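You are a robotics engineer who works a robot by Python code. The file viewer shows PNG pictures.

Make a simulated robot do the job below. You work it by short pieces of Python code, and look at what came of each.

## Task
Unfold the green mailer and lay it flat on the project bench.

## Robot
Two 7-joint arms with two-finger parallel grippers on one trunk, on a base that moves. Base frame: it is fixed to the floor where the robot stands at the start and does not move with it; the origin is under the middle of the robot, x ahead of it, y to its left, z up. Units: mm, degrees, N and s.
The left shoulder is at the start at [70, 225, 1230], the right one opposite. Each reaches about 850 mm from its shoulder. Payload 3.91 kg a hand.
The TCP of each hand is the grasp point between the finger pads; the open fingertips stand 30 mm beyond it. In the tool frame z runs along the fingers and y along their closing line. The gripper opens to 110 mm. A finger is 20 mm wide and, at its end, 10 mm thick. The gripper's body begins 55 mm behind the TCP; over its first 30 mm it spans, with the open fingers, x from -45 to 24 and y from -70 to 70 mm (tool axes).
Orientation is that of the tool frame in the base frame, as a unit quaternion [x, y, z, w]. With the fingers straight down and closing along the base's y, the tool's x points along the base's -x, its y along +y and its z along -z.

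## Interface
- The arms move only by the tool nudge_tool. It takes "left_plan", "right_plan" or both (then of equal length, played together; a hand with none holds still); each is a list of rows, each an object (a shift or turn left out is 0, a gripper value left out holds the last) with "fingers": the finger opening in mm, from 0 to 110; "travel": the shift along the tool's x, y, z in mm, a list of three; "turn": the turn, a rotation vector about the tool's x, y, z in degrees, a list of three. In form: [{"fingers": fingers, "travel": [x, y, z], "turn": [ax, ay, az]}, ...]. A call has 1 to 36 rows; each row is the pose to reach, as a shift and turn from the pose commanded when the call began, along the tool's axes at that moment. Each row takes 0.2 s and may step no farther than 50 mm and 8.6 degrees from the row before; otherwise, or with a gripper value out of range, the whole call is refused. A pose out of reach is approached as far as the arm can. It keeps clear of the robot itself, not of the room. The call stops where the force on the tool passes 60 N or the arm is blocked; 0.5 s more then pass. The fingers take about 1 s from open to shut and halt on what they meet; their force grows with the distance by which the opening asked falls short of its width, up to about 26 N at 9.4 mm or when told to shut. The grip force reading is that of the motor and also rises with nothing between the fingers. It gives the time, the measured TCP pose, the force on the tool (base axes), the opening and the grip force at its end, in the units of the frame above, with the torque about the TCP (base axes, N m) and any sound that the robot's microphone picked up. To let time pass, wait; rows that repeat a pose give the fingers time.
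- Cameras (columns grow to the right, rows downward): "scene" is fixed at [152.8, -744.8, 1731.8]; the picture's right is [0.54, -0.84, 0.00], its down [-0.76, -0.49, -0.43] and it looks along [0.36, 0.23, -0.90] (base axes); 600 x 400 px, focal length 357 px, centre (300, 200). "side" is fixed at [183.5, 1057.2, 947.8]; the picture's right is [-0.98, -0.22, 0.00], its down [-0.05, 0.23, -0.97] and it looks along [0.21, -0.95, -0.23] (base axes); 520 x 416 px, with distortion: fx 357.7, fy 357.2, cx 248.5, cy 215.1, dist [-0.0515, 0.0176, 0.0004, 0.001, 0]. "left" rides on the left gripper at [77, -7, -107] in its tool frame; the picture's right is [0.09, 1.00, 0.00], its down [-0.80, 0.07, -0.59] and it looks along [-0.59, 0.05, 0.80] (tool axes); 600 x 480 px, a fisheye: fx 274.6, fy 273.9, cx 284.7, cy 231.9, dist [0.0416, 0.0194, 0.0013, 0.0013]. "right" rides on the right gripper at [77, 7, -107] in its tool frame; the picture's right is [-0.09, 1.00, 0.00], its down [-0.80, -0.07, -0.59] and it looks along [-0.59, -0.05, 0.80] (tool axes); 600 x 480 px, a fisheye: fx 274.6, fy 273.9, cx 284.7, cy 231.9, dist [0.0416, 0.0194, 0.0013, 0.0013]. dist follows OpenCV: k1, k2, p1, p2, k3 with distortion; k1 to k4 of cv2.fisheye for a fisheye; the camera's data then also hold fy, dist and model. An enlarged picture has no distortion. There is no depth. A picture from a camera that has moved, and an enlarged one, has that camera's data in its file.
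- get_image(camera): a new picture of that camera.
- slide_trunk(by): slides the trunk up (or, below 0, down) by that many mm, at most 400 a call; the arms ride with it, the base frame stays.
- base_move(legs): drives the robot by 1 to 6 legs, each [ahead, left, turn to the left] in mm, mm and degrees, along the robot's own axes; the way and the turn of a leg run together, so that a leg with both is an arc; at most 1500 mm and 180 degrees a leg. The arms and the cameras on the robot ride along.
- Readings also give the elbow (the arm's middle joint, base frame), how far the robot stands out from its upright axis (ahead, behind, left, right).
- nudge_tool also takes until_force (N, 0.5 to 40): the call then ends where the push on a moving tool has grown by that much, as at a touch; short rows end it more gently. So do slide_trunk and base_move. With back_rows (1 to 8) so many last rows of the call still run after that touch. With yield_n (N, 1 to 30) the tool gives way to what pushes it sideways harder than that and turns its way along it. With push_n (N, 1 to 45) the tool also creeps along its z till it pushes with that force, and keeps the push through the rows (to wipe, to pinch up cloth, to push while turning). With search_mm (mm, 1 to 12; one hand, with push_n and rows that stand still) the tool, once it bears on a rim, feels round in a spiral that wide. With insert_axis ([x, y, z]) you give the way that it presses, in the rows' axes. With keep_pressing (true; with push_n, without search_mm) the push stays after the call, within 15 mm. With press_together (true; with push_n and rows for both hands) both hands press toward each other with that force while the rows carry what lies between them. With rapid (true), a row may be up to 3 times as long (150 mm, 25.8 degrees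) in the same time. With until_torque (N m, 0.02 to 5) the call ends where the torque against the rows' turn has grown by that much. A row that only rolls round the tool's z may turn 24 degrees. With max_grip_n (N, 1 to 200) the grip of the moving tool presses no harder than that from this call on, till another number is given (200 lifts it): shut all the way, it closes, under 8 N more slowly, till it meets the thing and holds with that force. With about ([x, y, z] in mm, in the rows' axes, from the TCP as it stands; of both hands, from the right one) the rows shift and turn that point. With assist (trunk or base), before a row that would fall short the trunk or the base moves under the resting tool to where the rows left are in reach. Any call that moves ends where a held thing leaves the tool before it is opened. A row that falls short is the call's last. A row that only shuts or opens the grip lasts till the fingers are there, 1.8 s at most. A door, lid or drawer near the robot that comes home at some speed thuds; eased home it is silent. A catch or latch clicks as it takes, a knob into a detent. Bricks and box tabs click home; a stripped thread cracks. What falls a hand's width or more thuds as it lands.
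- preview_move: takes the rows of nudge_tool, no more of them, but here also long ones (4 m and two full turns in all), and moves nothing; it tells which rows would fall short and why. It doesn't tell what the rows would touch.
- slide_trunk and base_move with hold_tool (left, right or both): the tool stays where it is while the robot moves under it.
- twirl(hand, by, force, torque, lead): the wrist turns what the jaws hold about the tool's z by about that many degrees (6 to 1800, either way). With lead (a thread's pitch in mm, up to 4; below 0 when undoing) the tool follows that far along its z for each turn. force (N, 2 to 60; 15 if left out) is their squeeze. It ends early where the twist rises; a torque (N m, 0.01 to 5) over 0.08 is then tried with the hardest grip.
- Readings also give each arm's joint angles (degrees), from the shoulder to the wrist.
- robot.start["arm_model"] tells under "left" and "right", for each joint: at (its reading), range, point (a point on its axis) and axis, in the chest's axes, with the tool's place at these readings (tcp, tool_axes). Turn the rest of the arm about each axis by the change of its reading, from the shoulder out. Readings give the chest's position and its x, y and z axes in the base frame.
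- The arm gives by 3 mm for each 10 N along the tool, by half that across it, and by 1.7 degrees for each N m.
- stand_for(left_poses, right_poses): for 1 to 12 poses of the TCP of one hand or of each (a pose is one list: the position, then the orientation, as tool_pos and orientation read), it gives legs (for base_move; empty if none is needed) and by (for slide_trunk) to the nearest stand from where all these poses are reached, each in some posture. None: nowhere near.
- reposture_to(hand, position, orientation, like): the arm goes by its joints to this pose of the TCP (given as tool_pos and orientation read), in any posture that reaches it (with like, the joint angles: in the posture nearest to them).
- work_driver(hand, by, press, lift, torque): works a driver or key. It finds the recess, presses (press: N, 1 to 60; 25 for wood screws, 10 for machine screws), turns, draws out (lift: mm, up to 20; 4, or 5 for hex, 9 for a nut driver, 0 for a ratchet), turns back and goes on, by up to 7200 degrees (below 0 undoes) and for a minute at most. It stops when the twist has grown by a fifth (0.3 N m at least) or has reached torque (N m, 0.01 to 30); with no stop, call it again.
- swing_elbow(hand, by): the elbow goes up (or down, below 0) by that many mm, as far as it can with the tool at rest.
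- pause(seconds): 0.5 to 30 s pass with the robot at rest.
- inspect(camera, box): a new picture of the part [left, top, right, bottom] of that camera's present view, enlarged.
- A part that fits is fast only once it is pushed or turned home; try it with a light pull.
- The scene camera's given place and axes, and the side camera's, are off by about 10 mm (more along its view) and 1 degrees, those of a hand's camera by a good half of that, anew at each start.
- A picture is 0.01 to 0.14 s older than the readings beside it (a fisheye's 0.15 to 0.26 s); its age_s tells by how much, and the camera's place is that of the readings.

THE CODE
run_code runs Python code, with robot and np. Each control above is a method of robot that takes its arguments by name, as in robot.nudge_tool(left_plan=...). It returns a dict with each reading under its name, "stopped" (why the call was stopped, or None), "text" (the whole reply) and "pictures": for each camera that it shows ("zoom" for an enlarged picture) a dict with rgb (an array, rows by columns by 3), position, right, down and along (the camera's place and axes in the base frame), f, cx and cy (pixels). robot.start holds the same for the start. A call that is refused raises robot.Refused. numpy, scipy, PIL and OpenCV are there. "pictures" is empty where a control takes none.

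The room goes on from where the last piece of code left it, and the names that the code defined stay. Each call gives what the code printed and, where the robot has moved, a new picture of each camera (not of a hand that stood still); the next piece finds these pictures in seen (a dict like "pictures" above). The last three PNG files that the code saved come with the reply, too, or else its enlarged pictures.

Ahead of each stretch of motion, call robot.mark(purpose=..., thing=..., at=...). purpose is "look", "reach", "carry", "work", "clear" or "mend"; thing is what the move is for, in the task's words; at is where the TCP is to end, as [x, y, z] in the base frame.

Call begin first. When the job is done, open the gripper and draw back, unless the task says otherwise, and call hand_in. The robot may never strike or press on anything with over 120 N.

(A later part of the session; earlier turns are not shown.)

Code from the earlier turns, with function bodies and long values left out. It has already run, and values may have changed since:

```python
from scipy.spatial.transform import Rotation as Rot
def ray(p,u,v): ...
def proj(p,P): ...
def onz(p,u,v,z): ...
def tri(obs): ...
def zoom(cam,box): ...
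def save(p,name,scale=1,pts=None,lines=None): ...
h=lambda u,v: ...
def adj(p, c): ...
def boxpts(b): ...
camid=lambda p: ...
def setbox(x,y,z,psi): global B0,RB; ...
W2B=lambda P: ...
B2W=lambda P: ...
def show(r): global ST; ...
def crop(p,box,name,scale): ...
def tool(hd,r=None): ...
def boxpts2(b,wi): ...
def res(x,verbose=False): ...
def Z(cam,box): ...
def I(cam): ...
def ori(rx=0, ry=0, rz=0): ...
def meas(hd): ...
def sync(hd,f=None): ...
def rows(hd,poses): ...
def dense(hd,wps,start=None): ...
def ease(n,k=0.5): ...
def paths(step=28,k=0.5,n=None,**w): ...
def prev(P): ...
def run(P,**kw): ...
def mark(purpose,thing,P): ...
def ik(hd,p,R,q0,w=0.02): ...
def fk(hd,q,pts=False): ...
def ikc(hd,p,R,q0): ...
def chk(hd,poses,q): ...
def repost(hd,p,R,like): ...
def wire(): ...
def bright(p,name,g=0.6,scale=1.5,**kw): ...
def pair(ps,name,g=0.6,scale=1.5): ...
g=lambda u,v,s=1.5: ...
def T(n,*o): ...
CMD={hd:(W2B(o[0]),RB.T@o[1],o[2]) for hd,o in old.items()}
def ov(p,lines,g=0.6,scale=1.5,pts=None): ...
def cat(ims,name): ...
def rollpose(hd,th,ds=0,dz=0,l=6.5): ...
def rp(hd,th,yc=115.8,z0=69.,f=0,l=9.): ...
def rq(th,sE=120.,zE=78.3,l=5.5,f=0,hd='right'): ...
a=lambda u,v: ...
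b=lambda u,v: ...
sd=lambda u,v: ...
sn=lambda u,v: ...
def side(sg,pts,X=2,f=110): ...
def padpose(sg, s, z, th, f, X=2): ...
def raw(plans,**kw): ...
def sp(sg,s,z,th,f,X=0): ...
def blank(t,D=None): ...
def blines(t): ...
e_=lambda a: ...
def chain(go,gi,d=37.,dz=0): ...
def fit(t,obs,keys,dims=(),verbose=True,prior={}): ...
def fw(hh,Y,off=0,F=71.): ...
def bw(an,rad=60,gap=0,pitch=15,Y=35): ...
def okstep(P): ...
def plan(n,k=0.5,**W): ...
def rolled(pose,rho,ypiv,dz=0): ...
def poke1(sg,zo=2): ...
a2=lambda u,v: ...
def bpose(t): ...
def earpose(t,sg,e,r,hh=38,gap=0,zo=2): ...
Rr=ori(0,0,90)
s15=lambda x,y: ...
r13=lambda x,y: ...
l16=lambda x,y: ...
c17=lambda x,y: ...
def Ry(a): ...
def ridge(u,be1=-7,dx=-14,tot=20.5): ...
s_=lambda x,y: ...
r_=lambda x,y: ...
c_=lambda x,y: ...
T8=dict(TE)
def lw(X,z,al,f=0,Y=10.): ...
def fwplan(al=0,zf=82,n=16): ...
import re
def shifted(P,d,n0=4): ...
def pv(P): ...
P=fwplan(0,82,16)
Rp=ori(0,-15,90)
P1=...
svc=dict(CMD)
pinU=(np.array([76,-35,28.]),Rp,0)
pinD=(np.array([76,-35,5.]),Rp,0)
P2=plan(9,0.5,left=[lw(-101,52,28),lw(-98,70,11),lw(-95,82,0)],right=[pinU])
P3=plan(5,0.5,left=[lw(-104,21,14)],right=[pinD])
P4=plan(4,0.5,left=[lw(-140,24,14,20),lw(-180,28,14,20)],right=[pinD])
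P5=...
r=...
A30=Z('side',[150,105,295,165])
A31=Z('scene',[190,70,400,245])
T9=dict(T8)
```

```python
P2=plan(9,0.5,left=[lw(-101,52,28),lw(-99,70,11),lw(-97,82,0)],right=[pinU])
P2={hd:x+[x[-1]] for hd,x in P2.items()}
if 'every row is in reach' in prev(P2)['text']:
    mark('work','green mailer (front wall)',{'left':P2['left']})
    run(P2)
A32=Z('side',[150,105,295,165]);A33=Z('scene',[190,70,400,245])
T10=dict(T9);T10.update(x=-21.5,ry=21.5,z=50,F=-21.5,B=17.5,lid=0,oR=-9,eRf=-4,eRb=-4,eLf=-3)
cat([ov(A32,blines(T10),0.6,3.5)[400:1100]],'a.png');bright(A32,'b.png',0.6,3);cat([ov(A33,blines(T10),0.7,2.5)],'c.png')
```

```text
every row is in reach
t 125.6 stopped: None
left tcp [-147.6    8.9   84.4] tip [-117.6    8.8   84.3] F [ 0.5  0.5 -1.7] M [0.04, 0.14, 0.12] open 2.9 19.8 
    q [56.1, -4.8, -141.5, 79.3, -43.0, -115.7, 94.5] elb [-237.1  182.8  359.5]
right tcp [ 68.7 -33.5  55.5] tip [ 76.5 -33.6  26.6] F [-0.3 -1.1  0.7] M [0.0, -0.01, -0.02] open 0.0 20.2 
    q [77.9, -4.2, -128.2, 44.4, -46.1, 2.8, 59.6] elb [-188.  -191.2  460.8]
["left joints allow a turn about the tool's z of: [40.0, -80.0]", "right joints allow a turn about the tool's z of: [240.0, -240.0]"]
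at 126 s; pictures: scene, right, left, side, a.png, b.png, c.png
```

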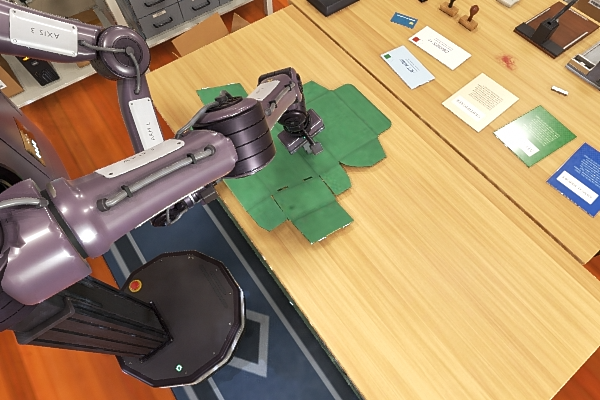

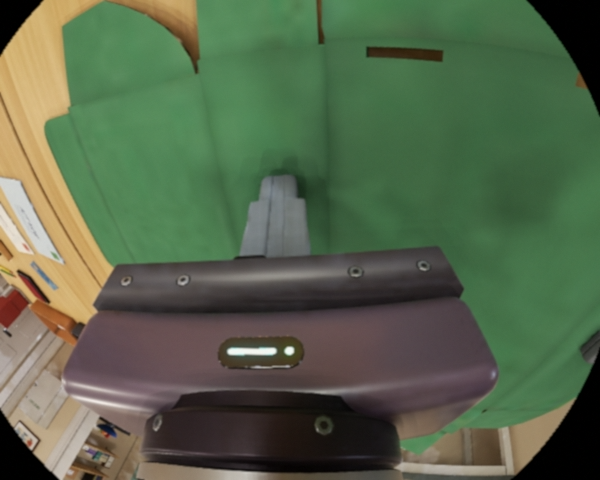

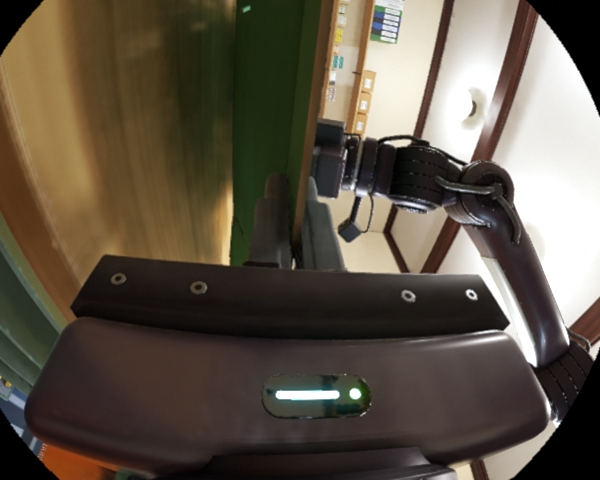

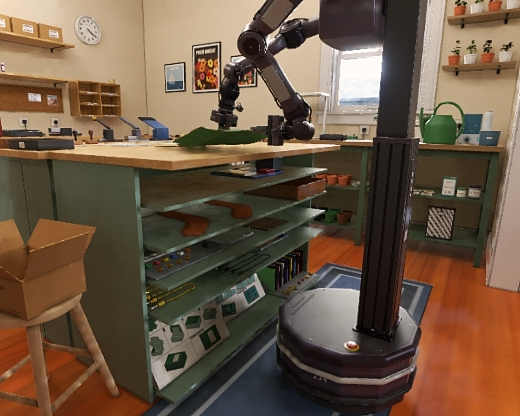

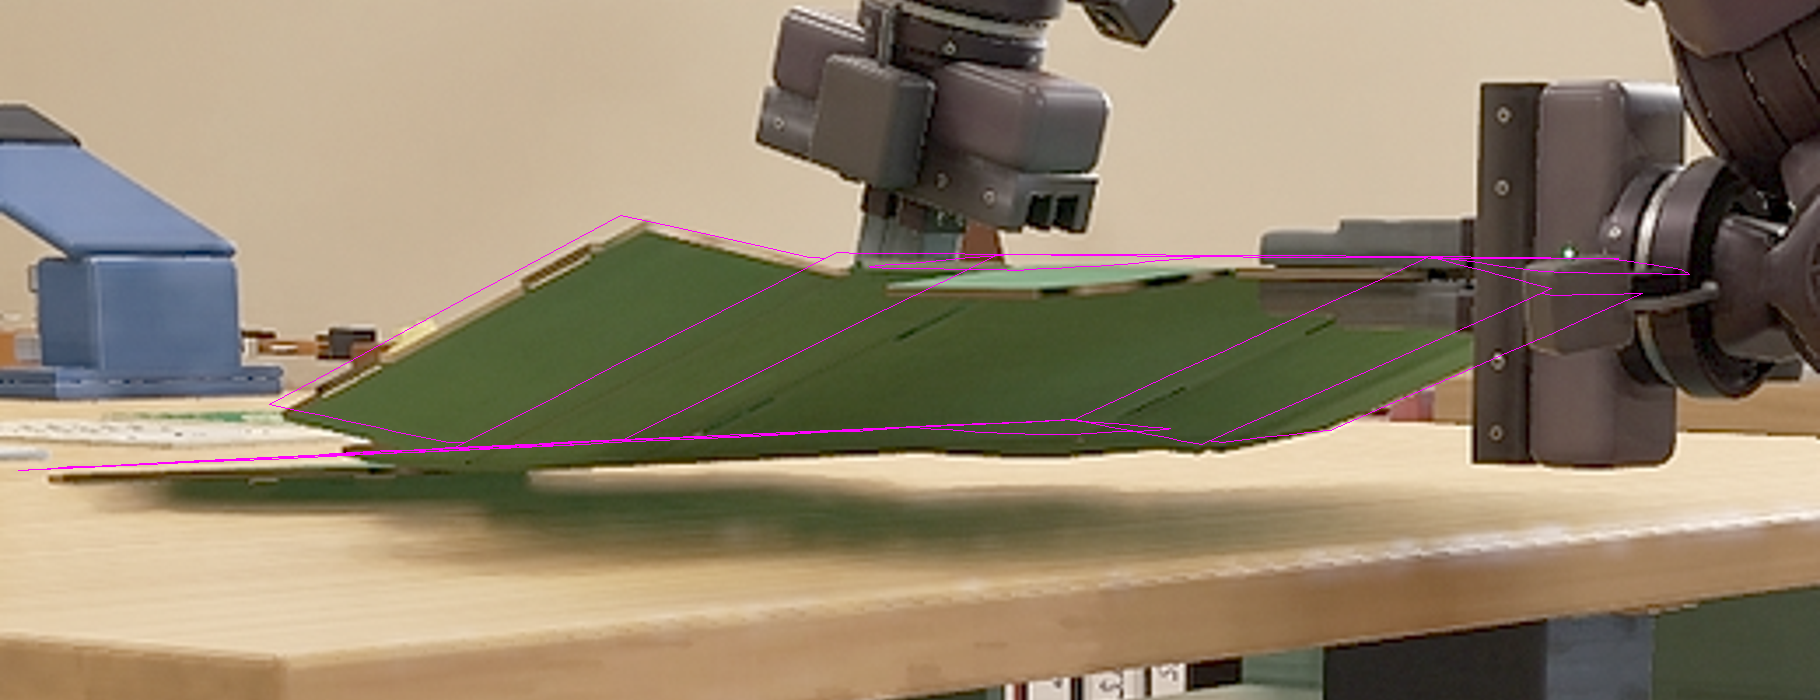

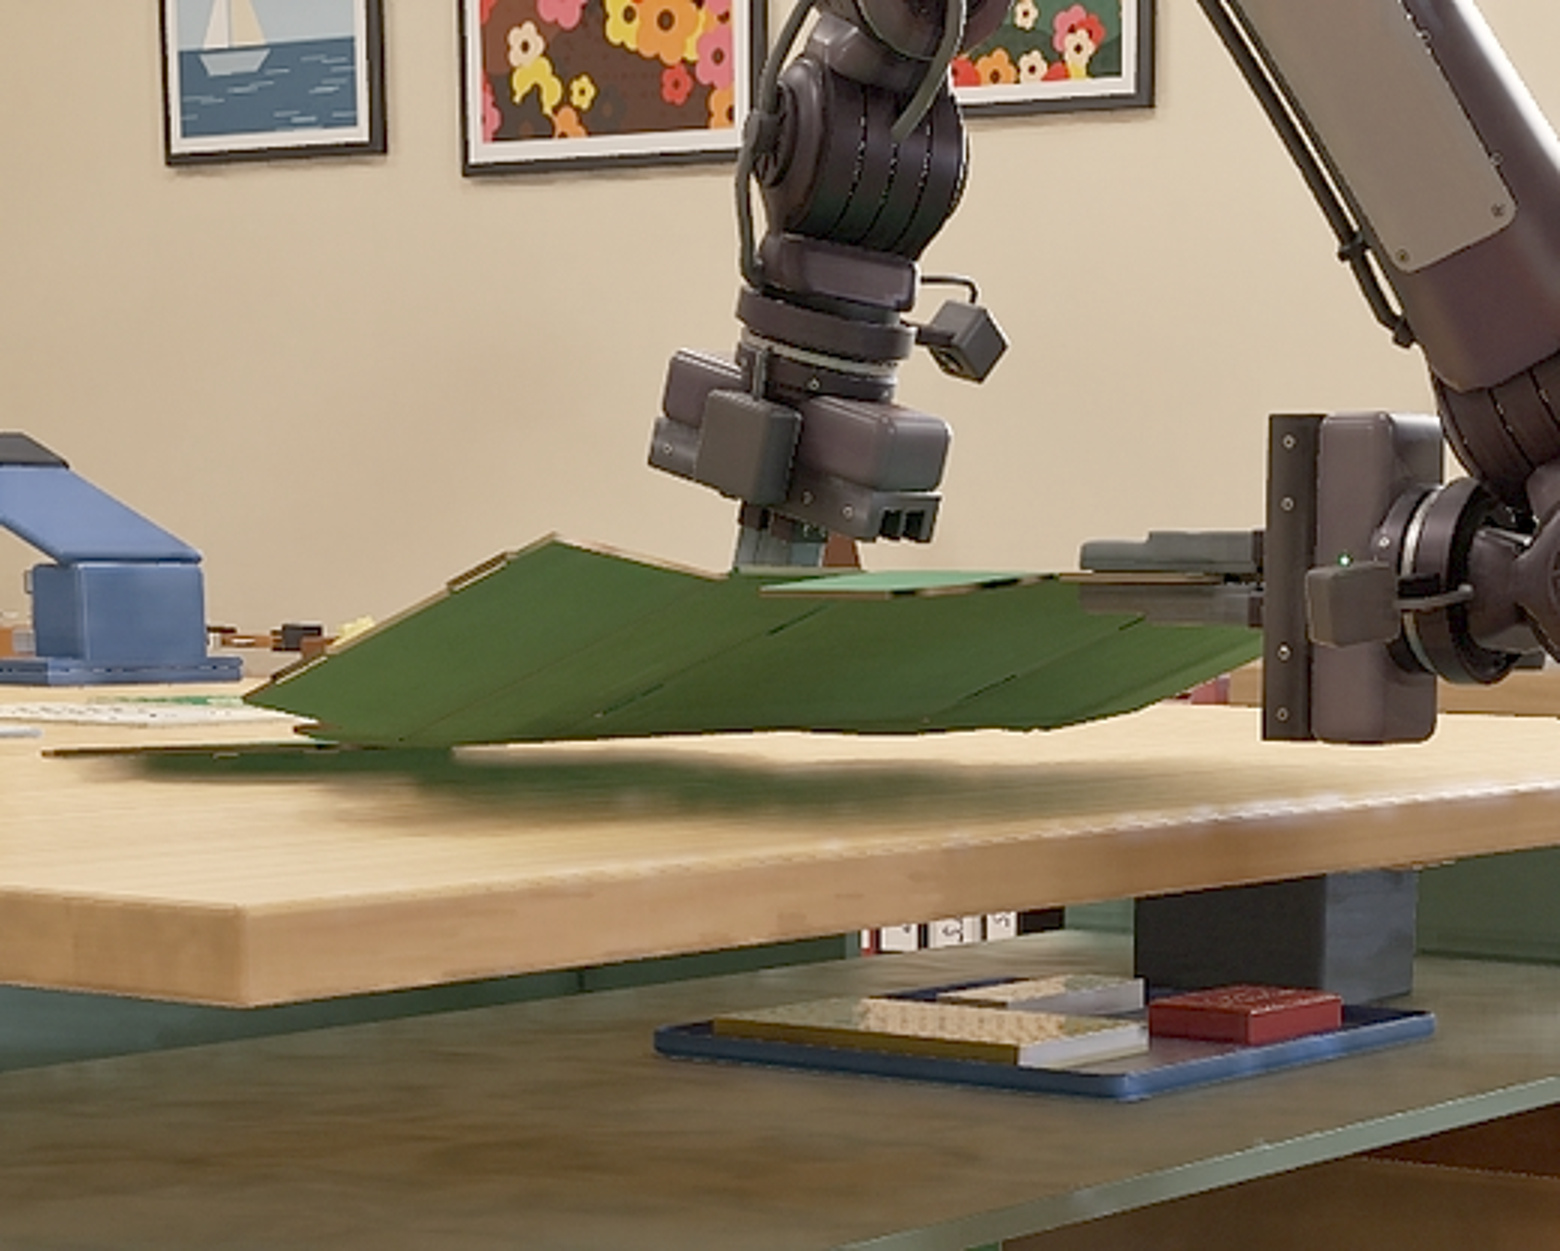

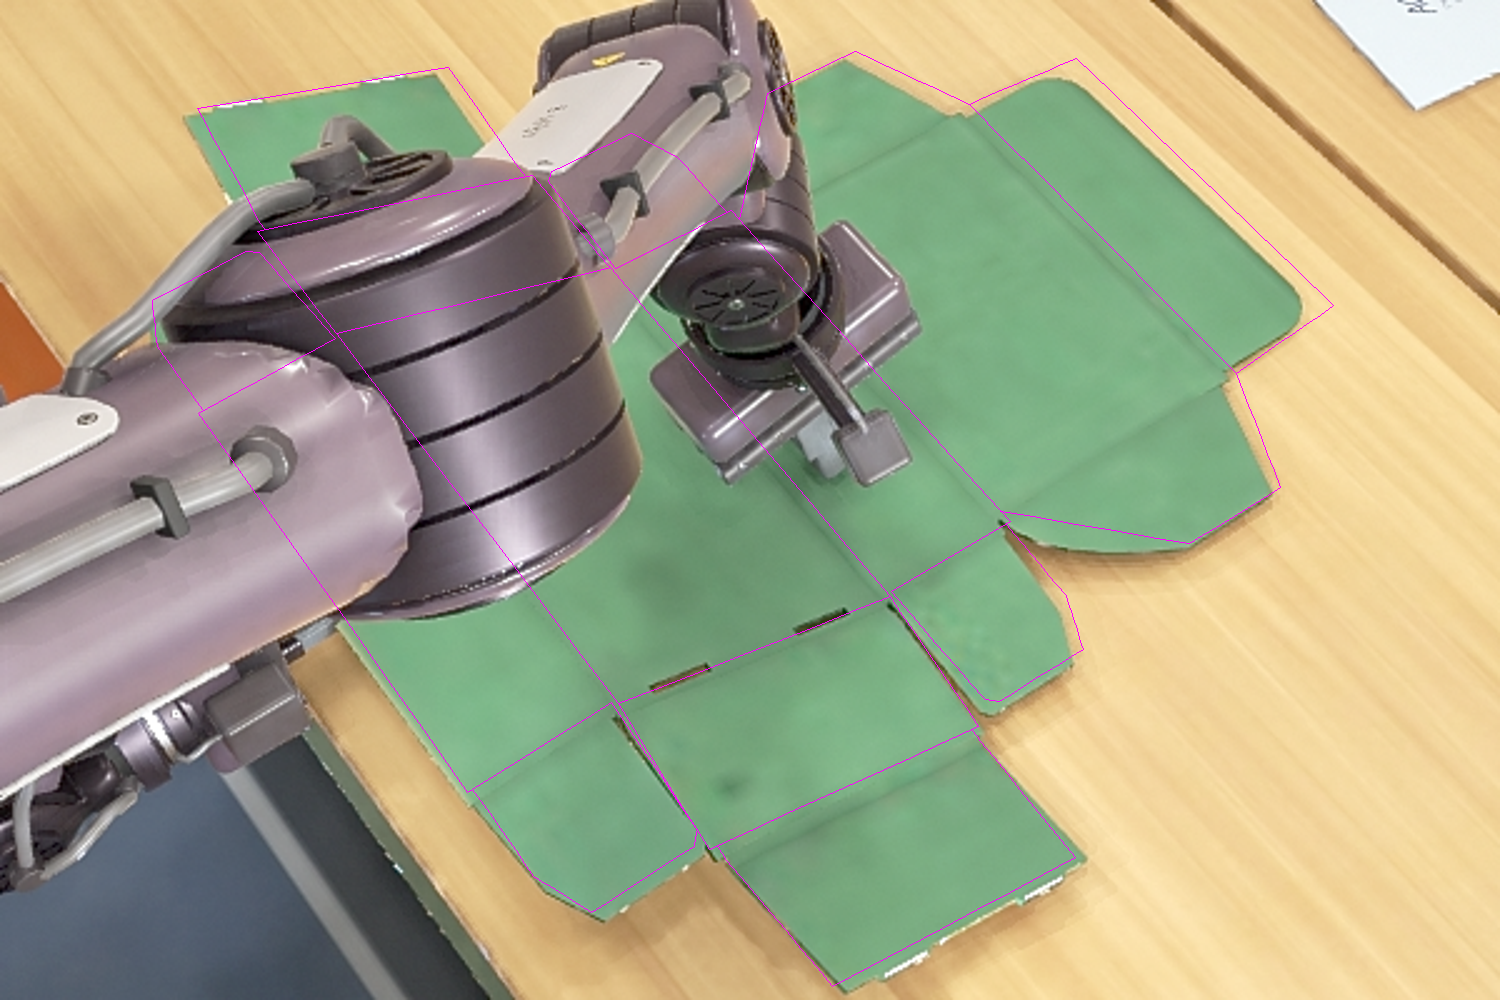

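```python
def onz(p,u,v,z=0):
    d=np.array(p['along'])+(u-p['cx'])/p['f']*np.array(p['right'])+(v-p['cy'])/p.get('fy',p['f'])*np.array(p['down'])
    o=W2B(p['position']);d=RB.T@d;return (o+d*(z-o[2])/d[2]).round(1)
for u,v in((314,716),(519,998),(60,366),(3,290)): print(onz(A33,u/2.5,v/2.5))
for u,v in((1415,108),(1152,2),(1499,311)): print(onz(A33,u/2.5,v/2.5))
s_=lambda x,y:(A32,x/3.5,(y+400)/3.5);c_=lambda x,y:(A33,x/2.5,y/2.5)
obs=[('ELf',s_(648,229)),('ELb',s_(284,413)),('w1L',s_(50,479)),('H1Lf',s_(850,272)),('e2Lf',s_(890,290)),('e3Lf',s_(1042,294)),('H1Rb',s_(1205,452)),
('ELf',c_(184,117)),('ELb',c_(437,75)),('w1L',c_(846,60)),('w1R',c_(1273,492)),('w0R',c_(1180,550)),('ERb',c_(1087,860)),('ERf',c_(846,993)),('H1Rb',c_(983,735)),('H1Rf',c_(711,860)),('S0Rb',c_(888,601)),('S0Rf',c_(617,718)),('TRf',c_(470,805)),('e3Rf',c_(603,922)),('e3Rb',c_(1073,663)),('TRb',c_(1005,527))]
T10=fit(T10,obs,['x','y','z','rx','ry','rz','F','B','lid','oL','oR','eLf','eRf','eRb'],prior={'eRb':5,'eRf':5,'oR':4})
Pm=blank(T10)
for k in ['S0Lf','S0Rf','S0Lb','S0Rb','TLf','TRf','TRb','l2L','l2R']: print(k,Pm[k].round(1))
```

```text
[-198.8    0.7    0. ]
[-197.8 -174.     0. ]
[-199.9  253.9    0. ]
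[-201.   315.8    0. ]
[481.4 -38.5   0. ]
[417.7 108.    0. ]
[ 418.8 -164.8   -0. ]
{'x': -24.0, 'y': -0.3, 'z': 47.0, 'rx': 0.4, 'ry': 21.1, 'rz': -0.1, 'F': -20.7, 'B': 16.1, 'lid': 0.7, 'oL': -0.1, 'oR': -7.2, 'eLf': -5.0, 'eRf': -1.2, 'eRb': -11.2} {}
rms 1.9 []
[[0.9, -2.3, 1.8], [-1.0, 2.3, -1.5]]
S0Lf [-98.2 120.3  77.9]
S0Rf [ -99.  -120.7   76.5]
S0Lb [ 51.1 120.1  20.3]
S0Rb [  50.2 -120.9   18.9]
TLf [-172.7  118.5   78.5]
TRf [-173.5 -118.3   77.1]
TRb [ 124.5 -119.    12.5]
l2L [351.7 104.6  -3.1]
l2R [ 350.9 -107.4   -4.4]
at 126 s; pictures: none, as the robot has not moved
```

```python
pinD=(np.array([82,-35,7.3]),Rp,0)
P3=plan(6,0.6,left=[lw(-99.5,52,8),lw(-100.5,24,14)],right=[pinD])
print([np.round(x[0]).tolist() for x in P3['left']])
if 'every row is in reach' in prev(P3)['text']:
    mark('carry','green mailer',{'left':P3['left']})
    run(P3)
A34=Z('side',[150,115,295,170]);bright(A34,'b.png',0.6,3.3)
```

```text
[[-118.0, 10.0, 80.0], [-119.0, 10.0, 73.0], [-120.0, 10.0, 60.0], [-120.0, 10.0, 46.0], [-120.0, 10.0, 36.0], [-120.0, 10.0, 30.0]]
every row is in reach
t 128.2 stopped: None
left tcp [-149.6    9.9   38.2] tip [-120.5    9.7   30.9] F [-1.6 -0.8 -1.1] M [-0.05, -0.02, -0.18] open 2.9 20.0 
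    q [57.2, -6.0, -142.9, 79.0, -43.4, -100.2, 95.8] elb [-234.4  175.2  363.8]
right tcp [ 74.2 -34.5  37.1] tip [ 82.1 -34.6   8.2] F [-1.5 -0.6  6.1] M [-0.0, 0.04, 0.01] open 0.0 20.4 
    q [72.7, -7.3, -126.7, 34.2, -45.9, 3.8, 54.3] elb [-197.8 -177.1  437.4]
["left joints allow a turn about the tool's z of: [70.0, -90.0]", "right joints allow a turn about the tool's z of: [240.0, -240.0]"]
at 128 s; pictures: scene, right, left, side, b.png
```

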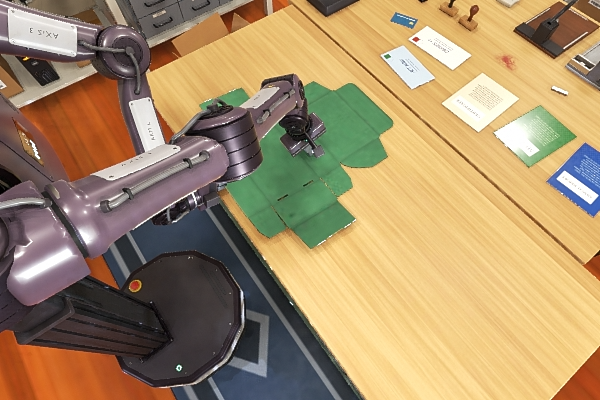

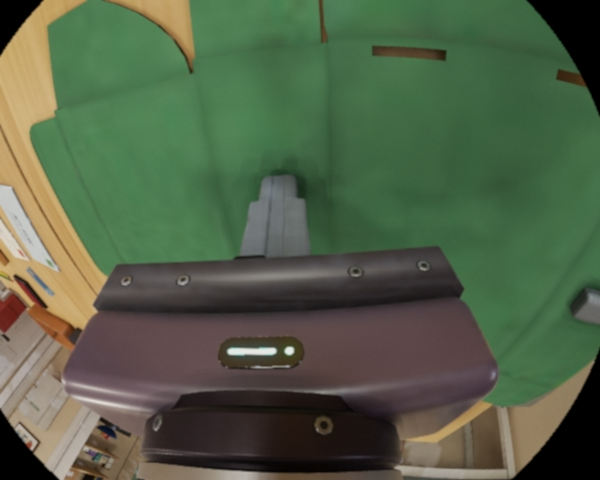

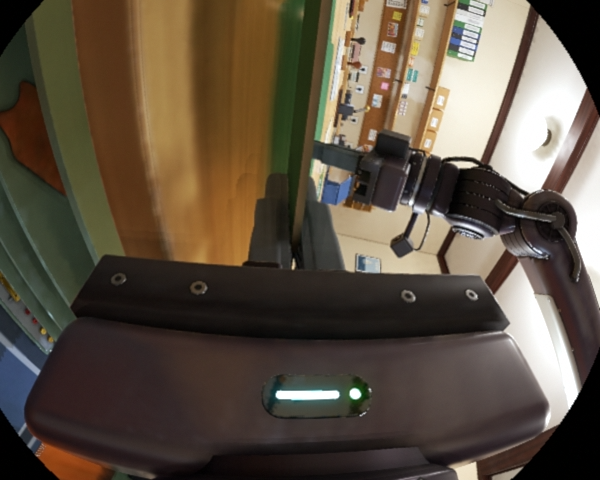

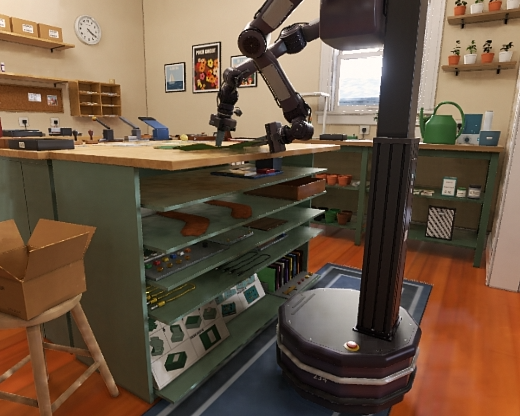

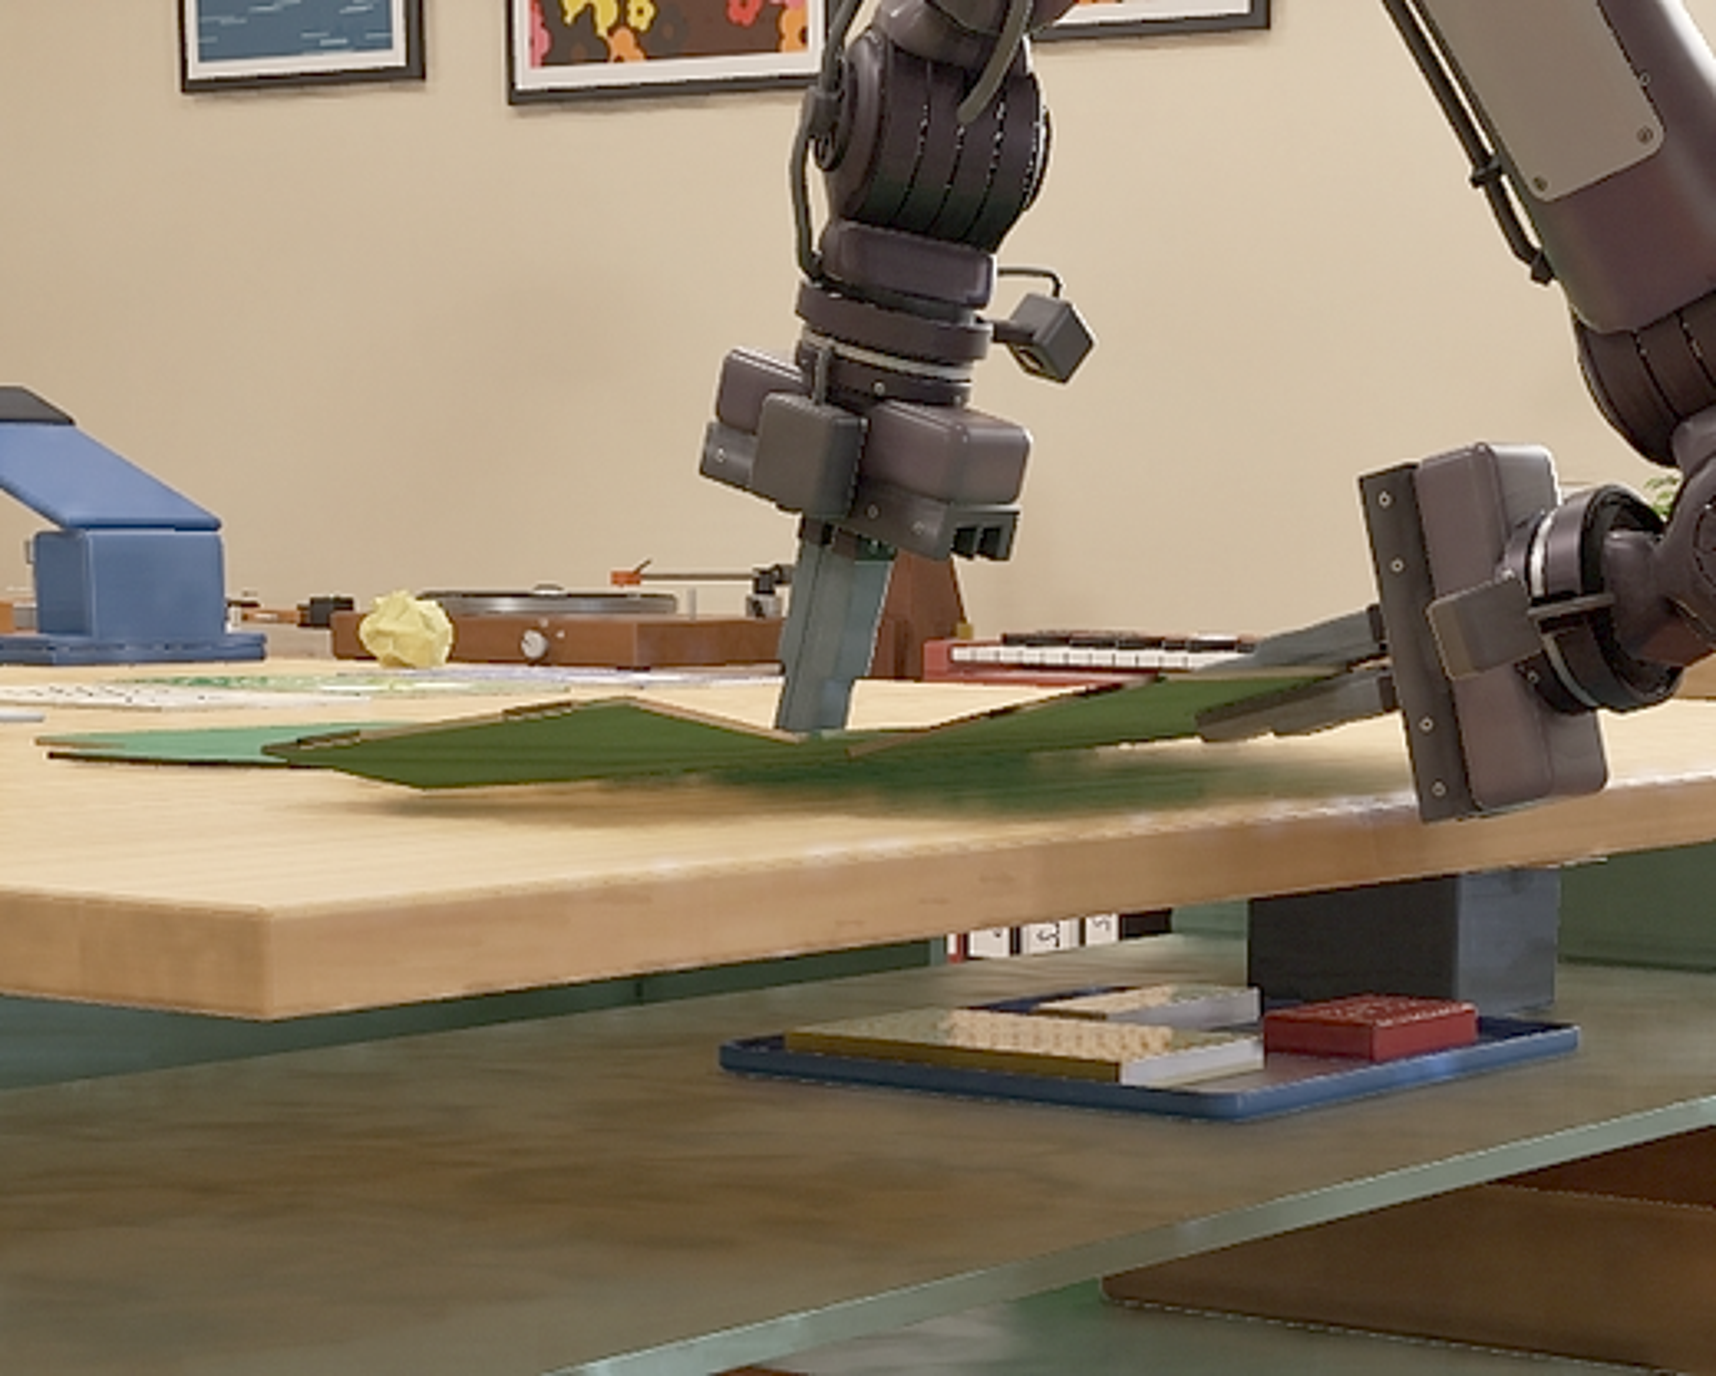

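```python
P4=plan(6,0.5,left=[lw(-135,24,14,18),lw(-180,25,14,18)])
P4['left']=[(CMD['left'][0],CMD['left'][1],18)]*2+[(p,R,18) for p,R,f in P4['left']]
print([np.round(x[0]).tolist() for x in P4['left']])
if 'every row is in reach' in prev(P4)['text']:
    mark('clear','green mailer',P4)
    run(P4)
A35=Z('side',[145,120,295,170]);A36=Z('scene',[190,70,400,255])
T11=dict(x=-23.5,y=0,z=0,rx=0,ry=0,rz=0,oL=0,h1L=3,h2L=7,oR=0,h1R=3,h2R=7,F=0,B=0,lid=0,eLf=0,eRf=0,eLb=0,eRb=0)
bright(A35,'b.png',0.6,3.3);cat([ov(A36,blines(T11),0.7,2.5)],'c.png')
```

```text
[[-120.0, 10.0, 30.0], [-120.0, 10.0, 30.0], [-128.0, 10.0, 30.0], [-141.0, 10.0, 30.0], [-160.0, 10.0, 31.0], [-179.0, 10.0, 31.0], [-192.0, 10.0, 31.0], [-200.0, 10.0, 31.0]]
every row is in reach
t 130.7 stopped: None
left tcp [-229.9    9.6   40. ] tip [-200.9    9.8   32.7] F [ 0.2 -0.5  0.2] M [0.0, 0.02, 0.04] open 17.9 0.0 
    q [48.9, -3.1, -139.9, 84.0, -41.6, -112.5, 91.6] elb [-261.1  192.   325.7]
right tcp [ 74.6 -34.5  37. ] tip [ 82.5 -34.6   8.1] F [ 0.3 -1.7  5.5] M [-0.02, 0.0, 0.0] open 0.0 20.6 
    q [72.7, -7.3, -126.7, 34.2, -45.9, 3.8, 54.2] elb [-197.8 -177.1  437.4]
["left joints allow a turn about the tool's z of: [50.0, -90.0]"]
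at 131 s; pictures: scene, left, side, b.png, c.png
```

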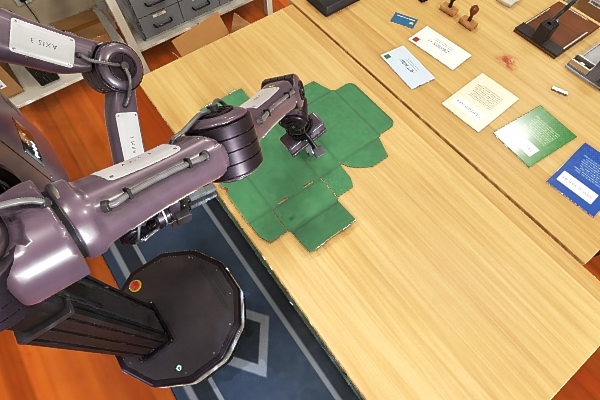

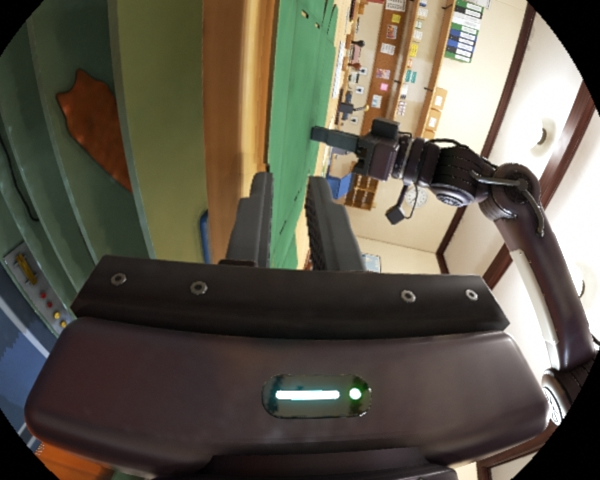

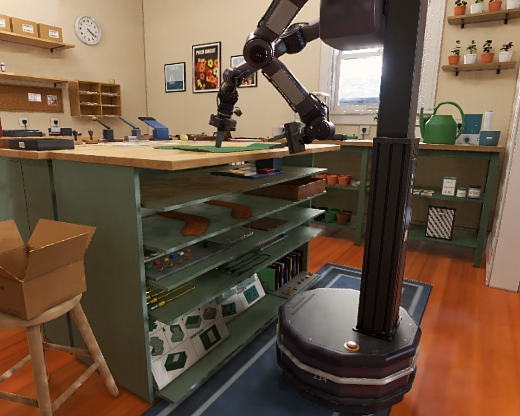

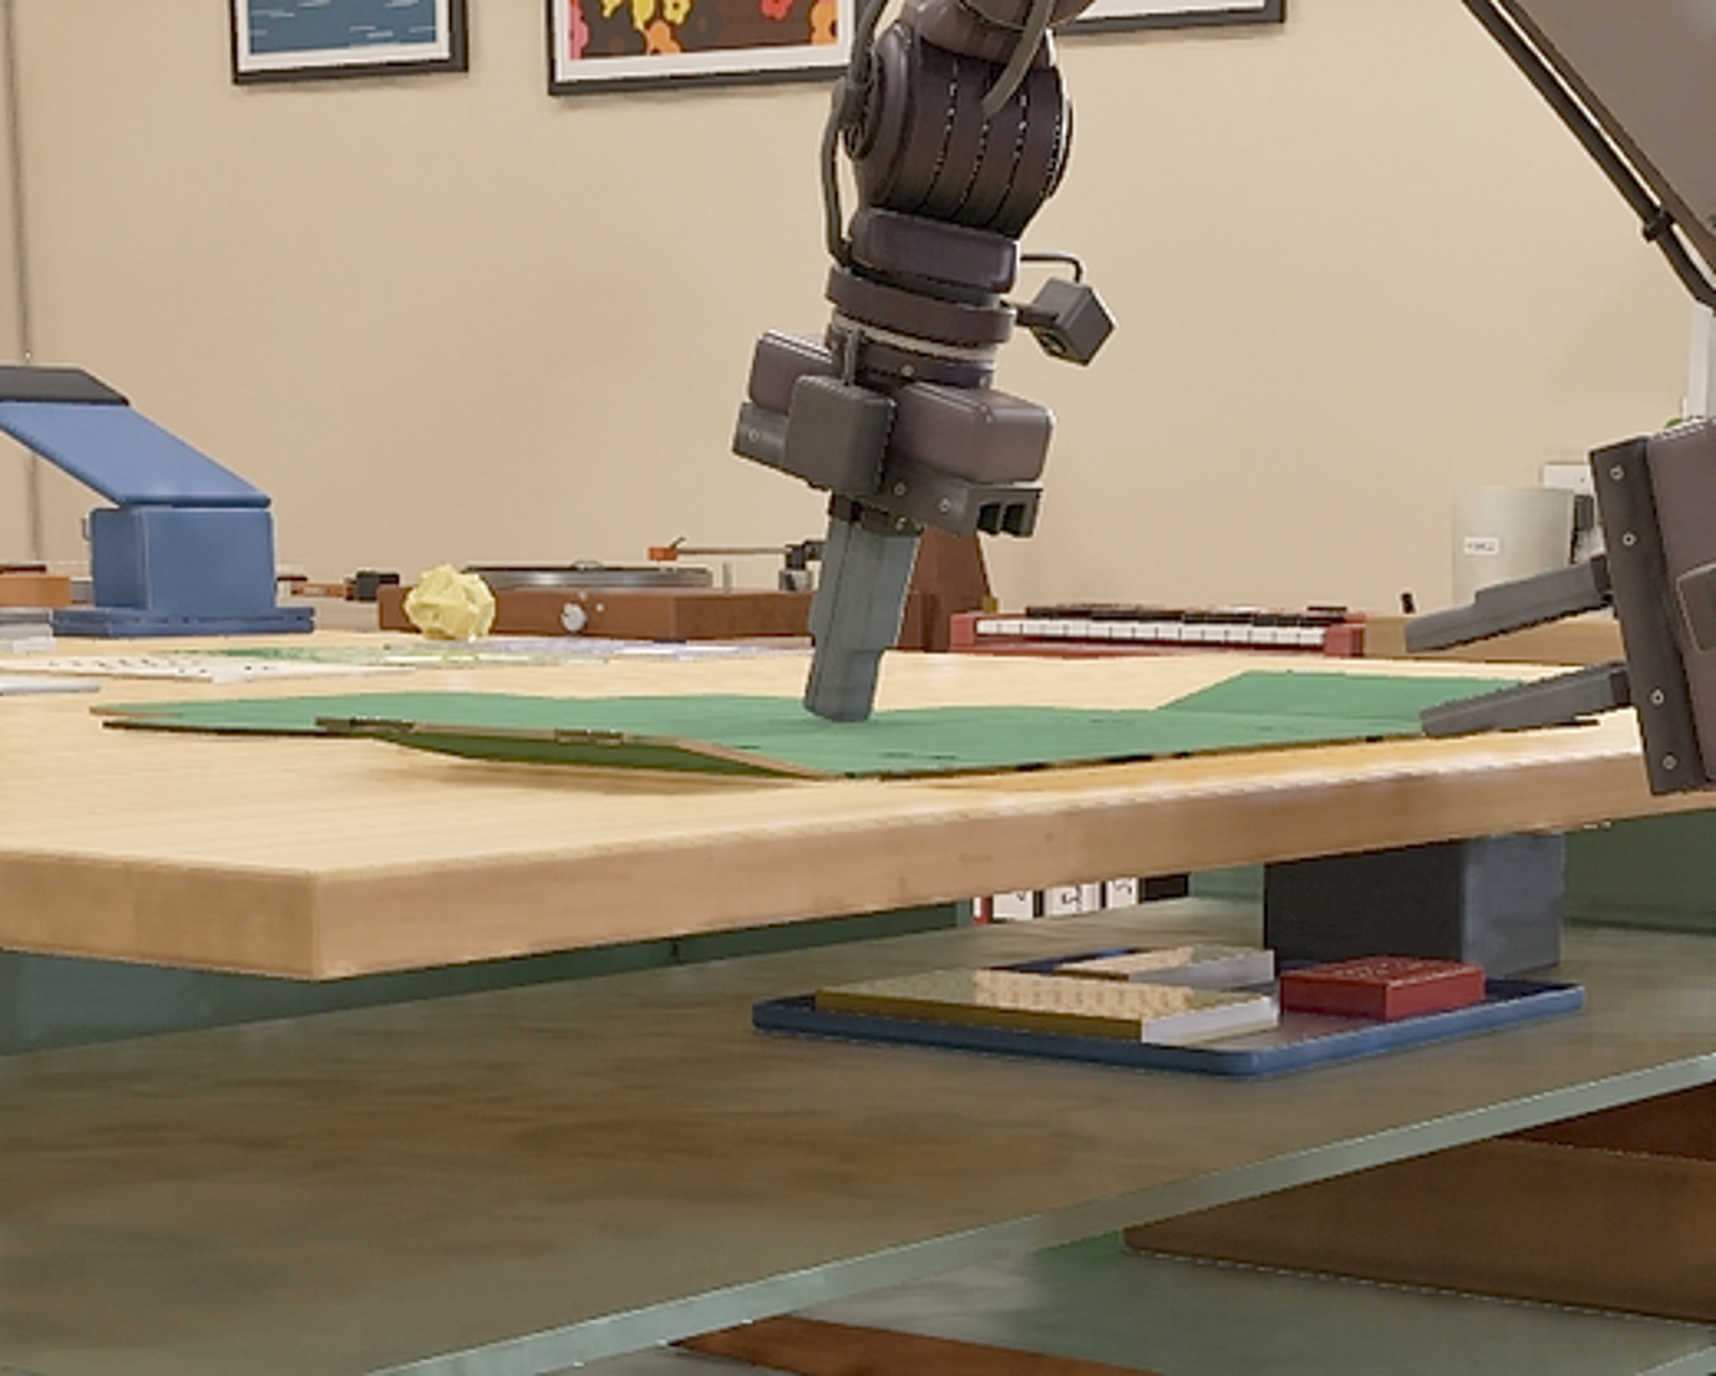

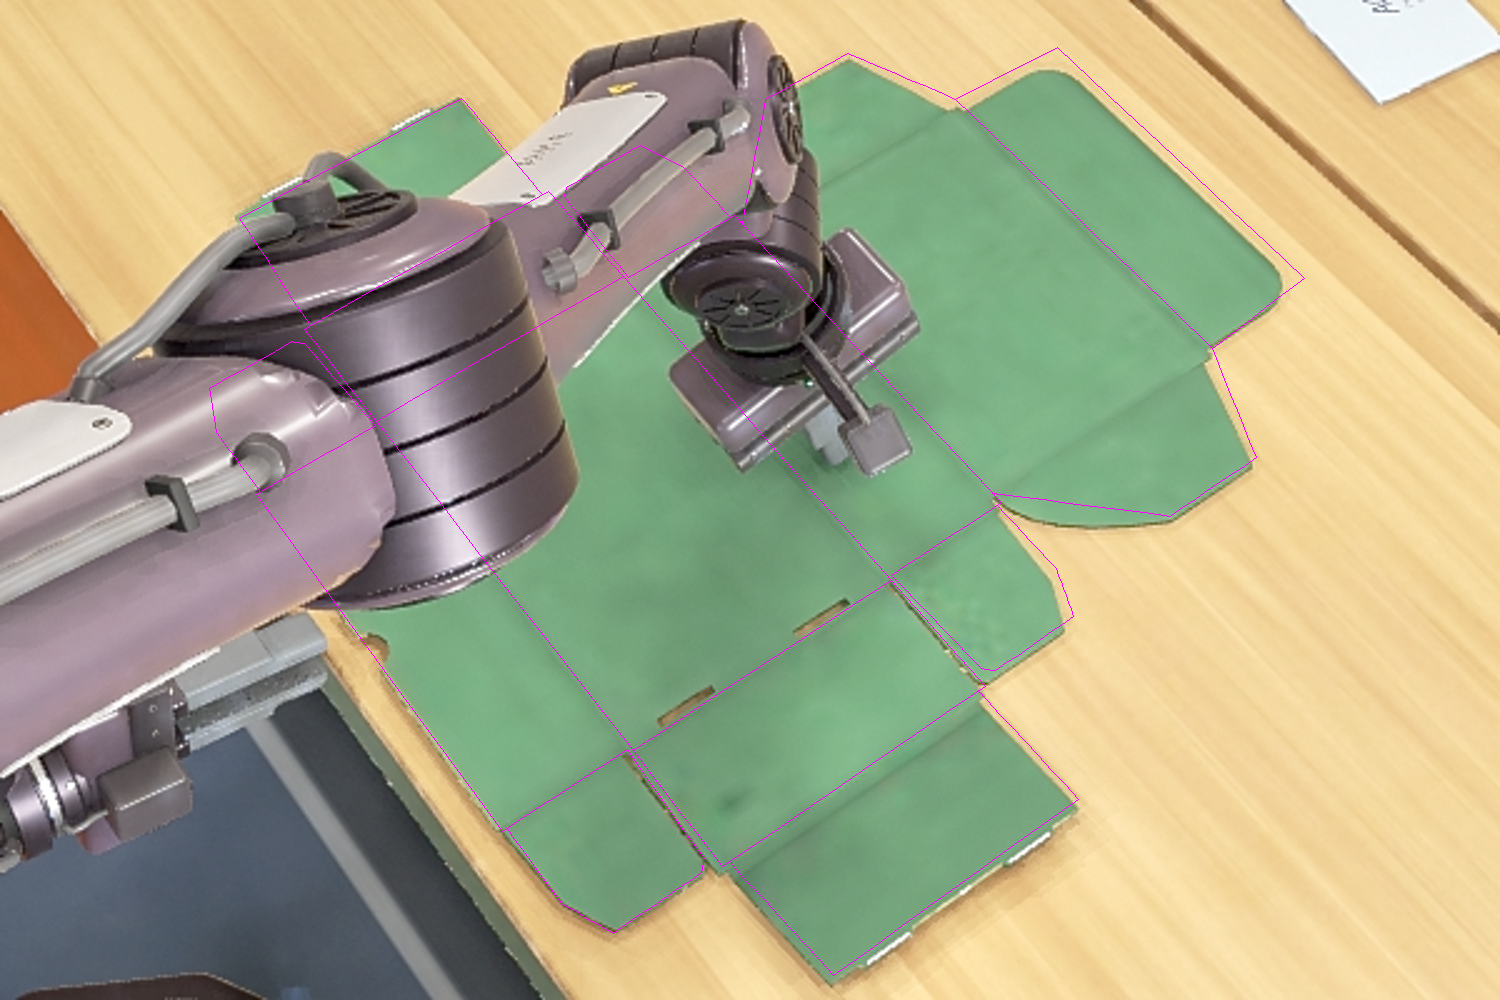

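```python
P5=plan(9,0.5,left=[lw(-186,75,22,30,Y=25),lw(-185,160,42,70,Y=120)],right=[(np.array([72,-45,70.]),Rp,20),(np.array([-50,-230,190.]),Rp,70)])
print([np.round(x[0]).tolist()+[round(x[2])] for x in P5['left']]);print([np.round(x[0]).tolist()+[round(x[2])] for x in P5['right']])
if 'every row is in reach' in prev(P5)['text']:
    mark('clear','green mailer',{'right':P5['right']})
    run(P5)
A37=Z('side',[145,125,300,165]);A38=Z('scene',[185,65,405,260])
bright(A37,'b.png',0.6,3.3);bright(A38,'c.png',0.7,2.5)
```

```text
[[-201.0, 12.0, 42.0, 20], [-203.0, 15.0, 55.0, 23], [-204.0, 20.0, 73.0, 27], [-205.0, 29.0, 93.0, 33], [-205.0, 43.0, 115.0, 42], [-204.0, 61.0, 135.0, 50], [-203.0, 80.0, 151.0, 57], [-202.0, 97.0, 162.0, 63], [-201.0, 110.0, 170.0, 67], [-200.0, 120.0, 175.0, 70]]
[[80.0, -36.0, 26.0, 5], [77.0, -40.0, 49.0, 12], [71.0, -47.0, 75.0, 21], [59.0, -61.0, 102.0, 29], [42.0, -85.0, 131.0, 39], [21.0, -118.0, 156.0, 48], [-2.0, -154.0, 174.0, 56], [-22.0, -186.0, 184.0, 62], [-38.0, -210.0, 188.0, 67], [-50.0, -230.0, 190.0, 70]]
every row is in reach
t 133.4 stopped: None
left tcp [-219.5  118.6  196. ] tip [-197.2  118.6  175.9] F [-0.5  0.5  0.4] M [0.0, -0.01, -0.01] open 69.7 0.1 
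    q [64.5, 46.8, -113.0, 139.5, -48.2, -91.0, 63.5] elb [-282.3  427.6  434.5]
right tcp [ -58.3 -229.   217.1] tip [ -50.4 -228.9  188.2] F [-1.3  0.5 -0.4] M [-0.02, -0.02, -0.01] open 70.1 0.0 
    q [104.5, 50.7, -121.6, 111.7, -59.6, -12.0, 58.1] elb [-273.9 -449.1  576.8]
["left joints allow a turn about the tool's z of: [240.0, -130.0]", "right joints allow a turn about the tool's z of: [120.0, -240.0]"]
at 133 s; pictures: scene, right, left, side, b.png, c.png
```

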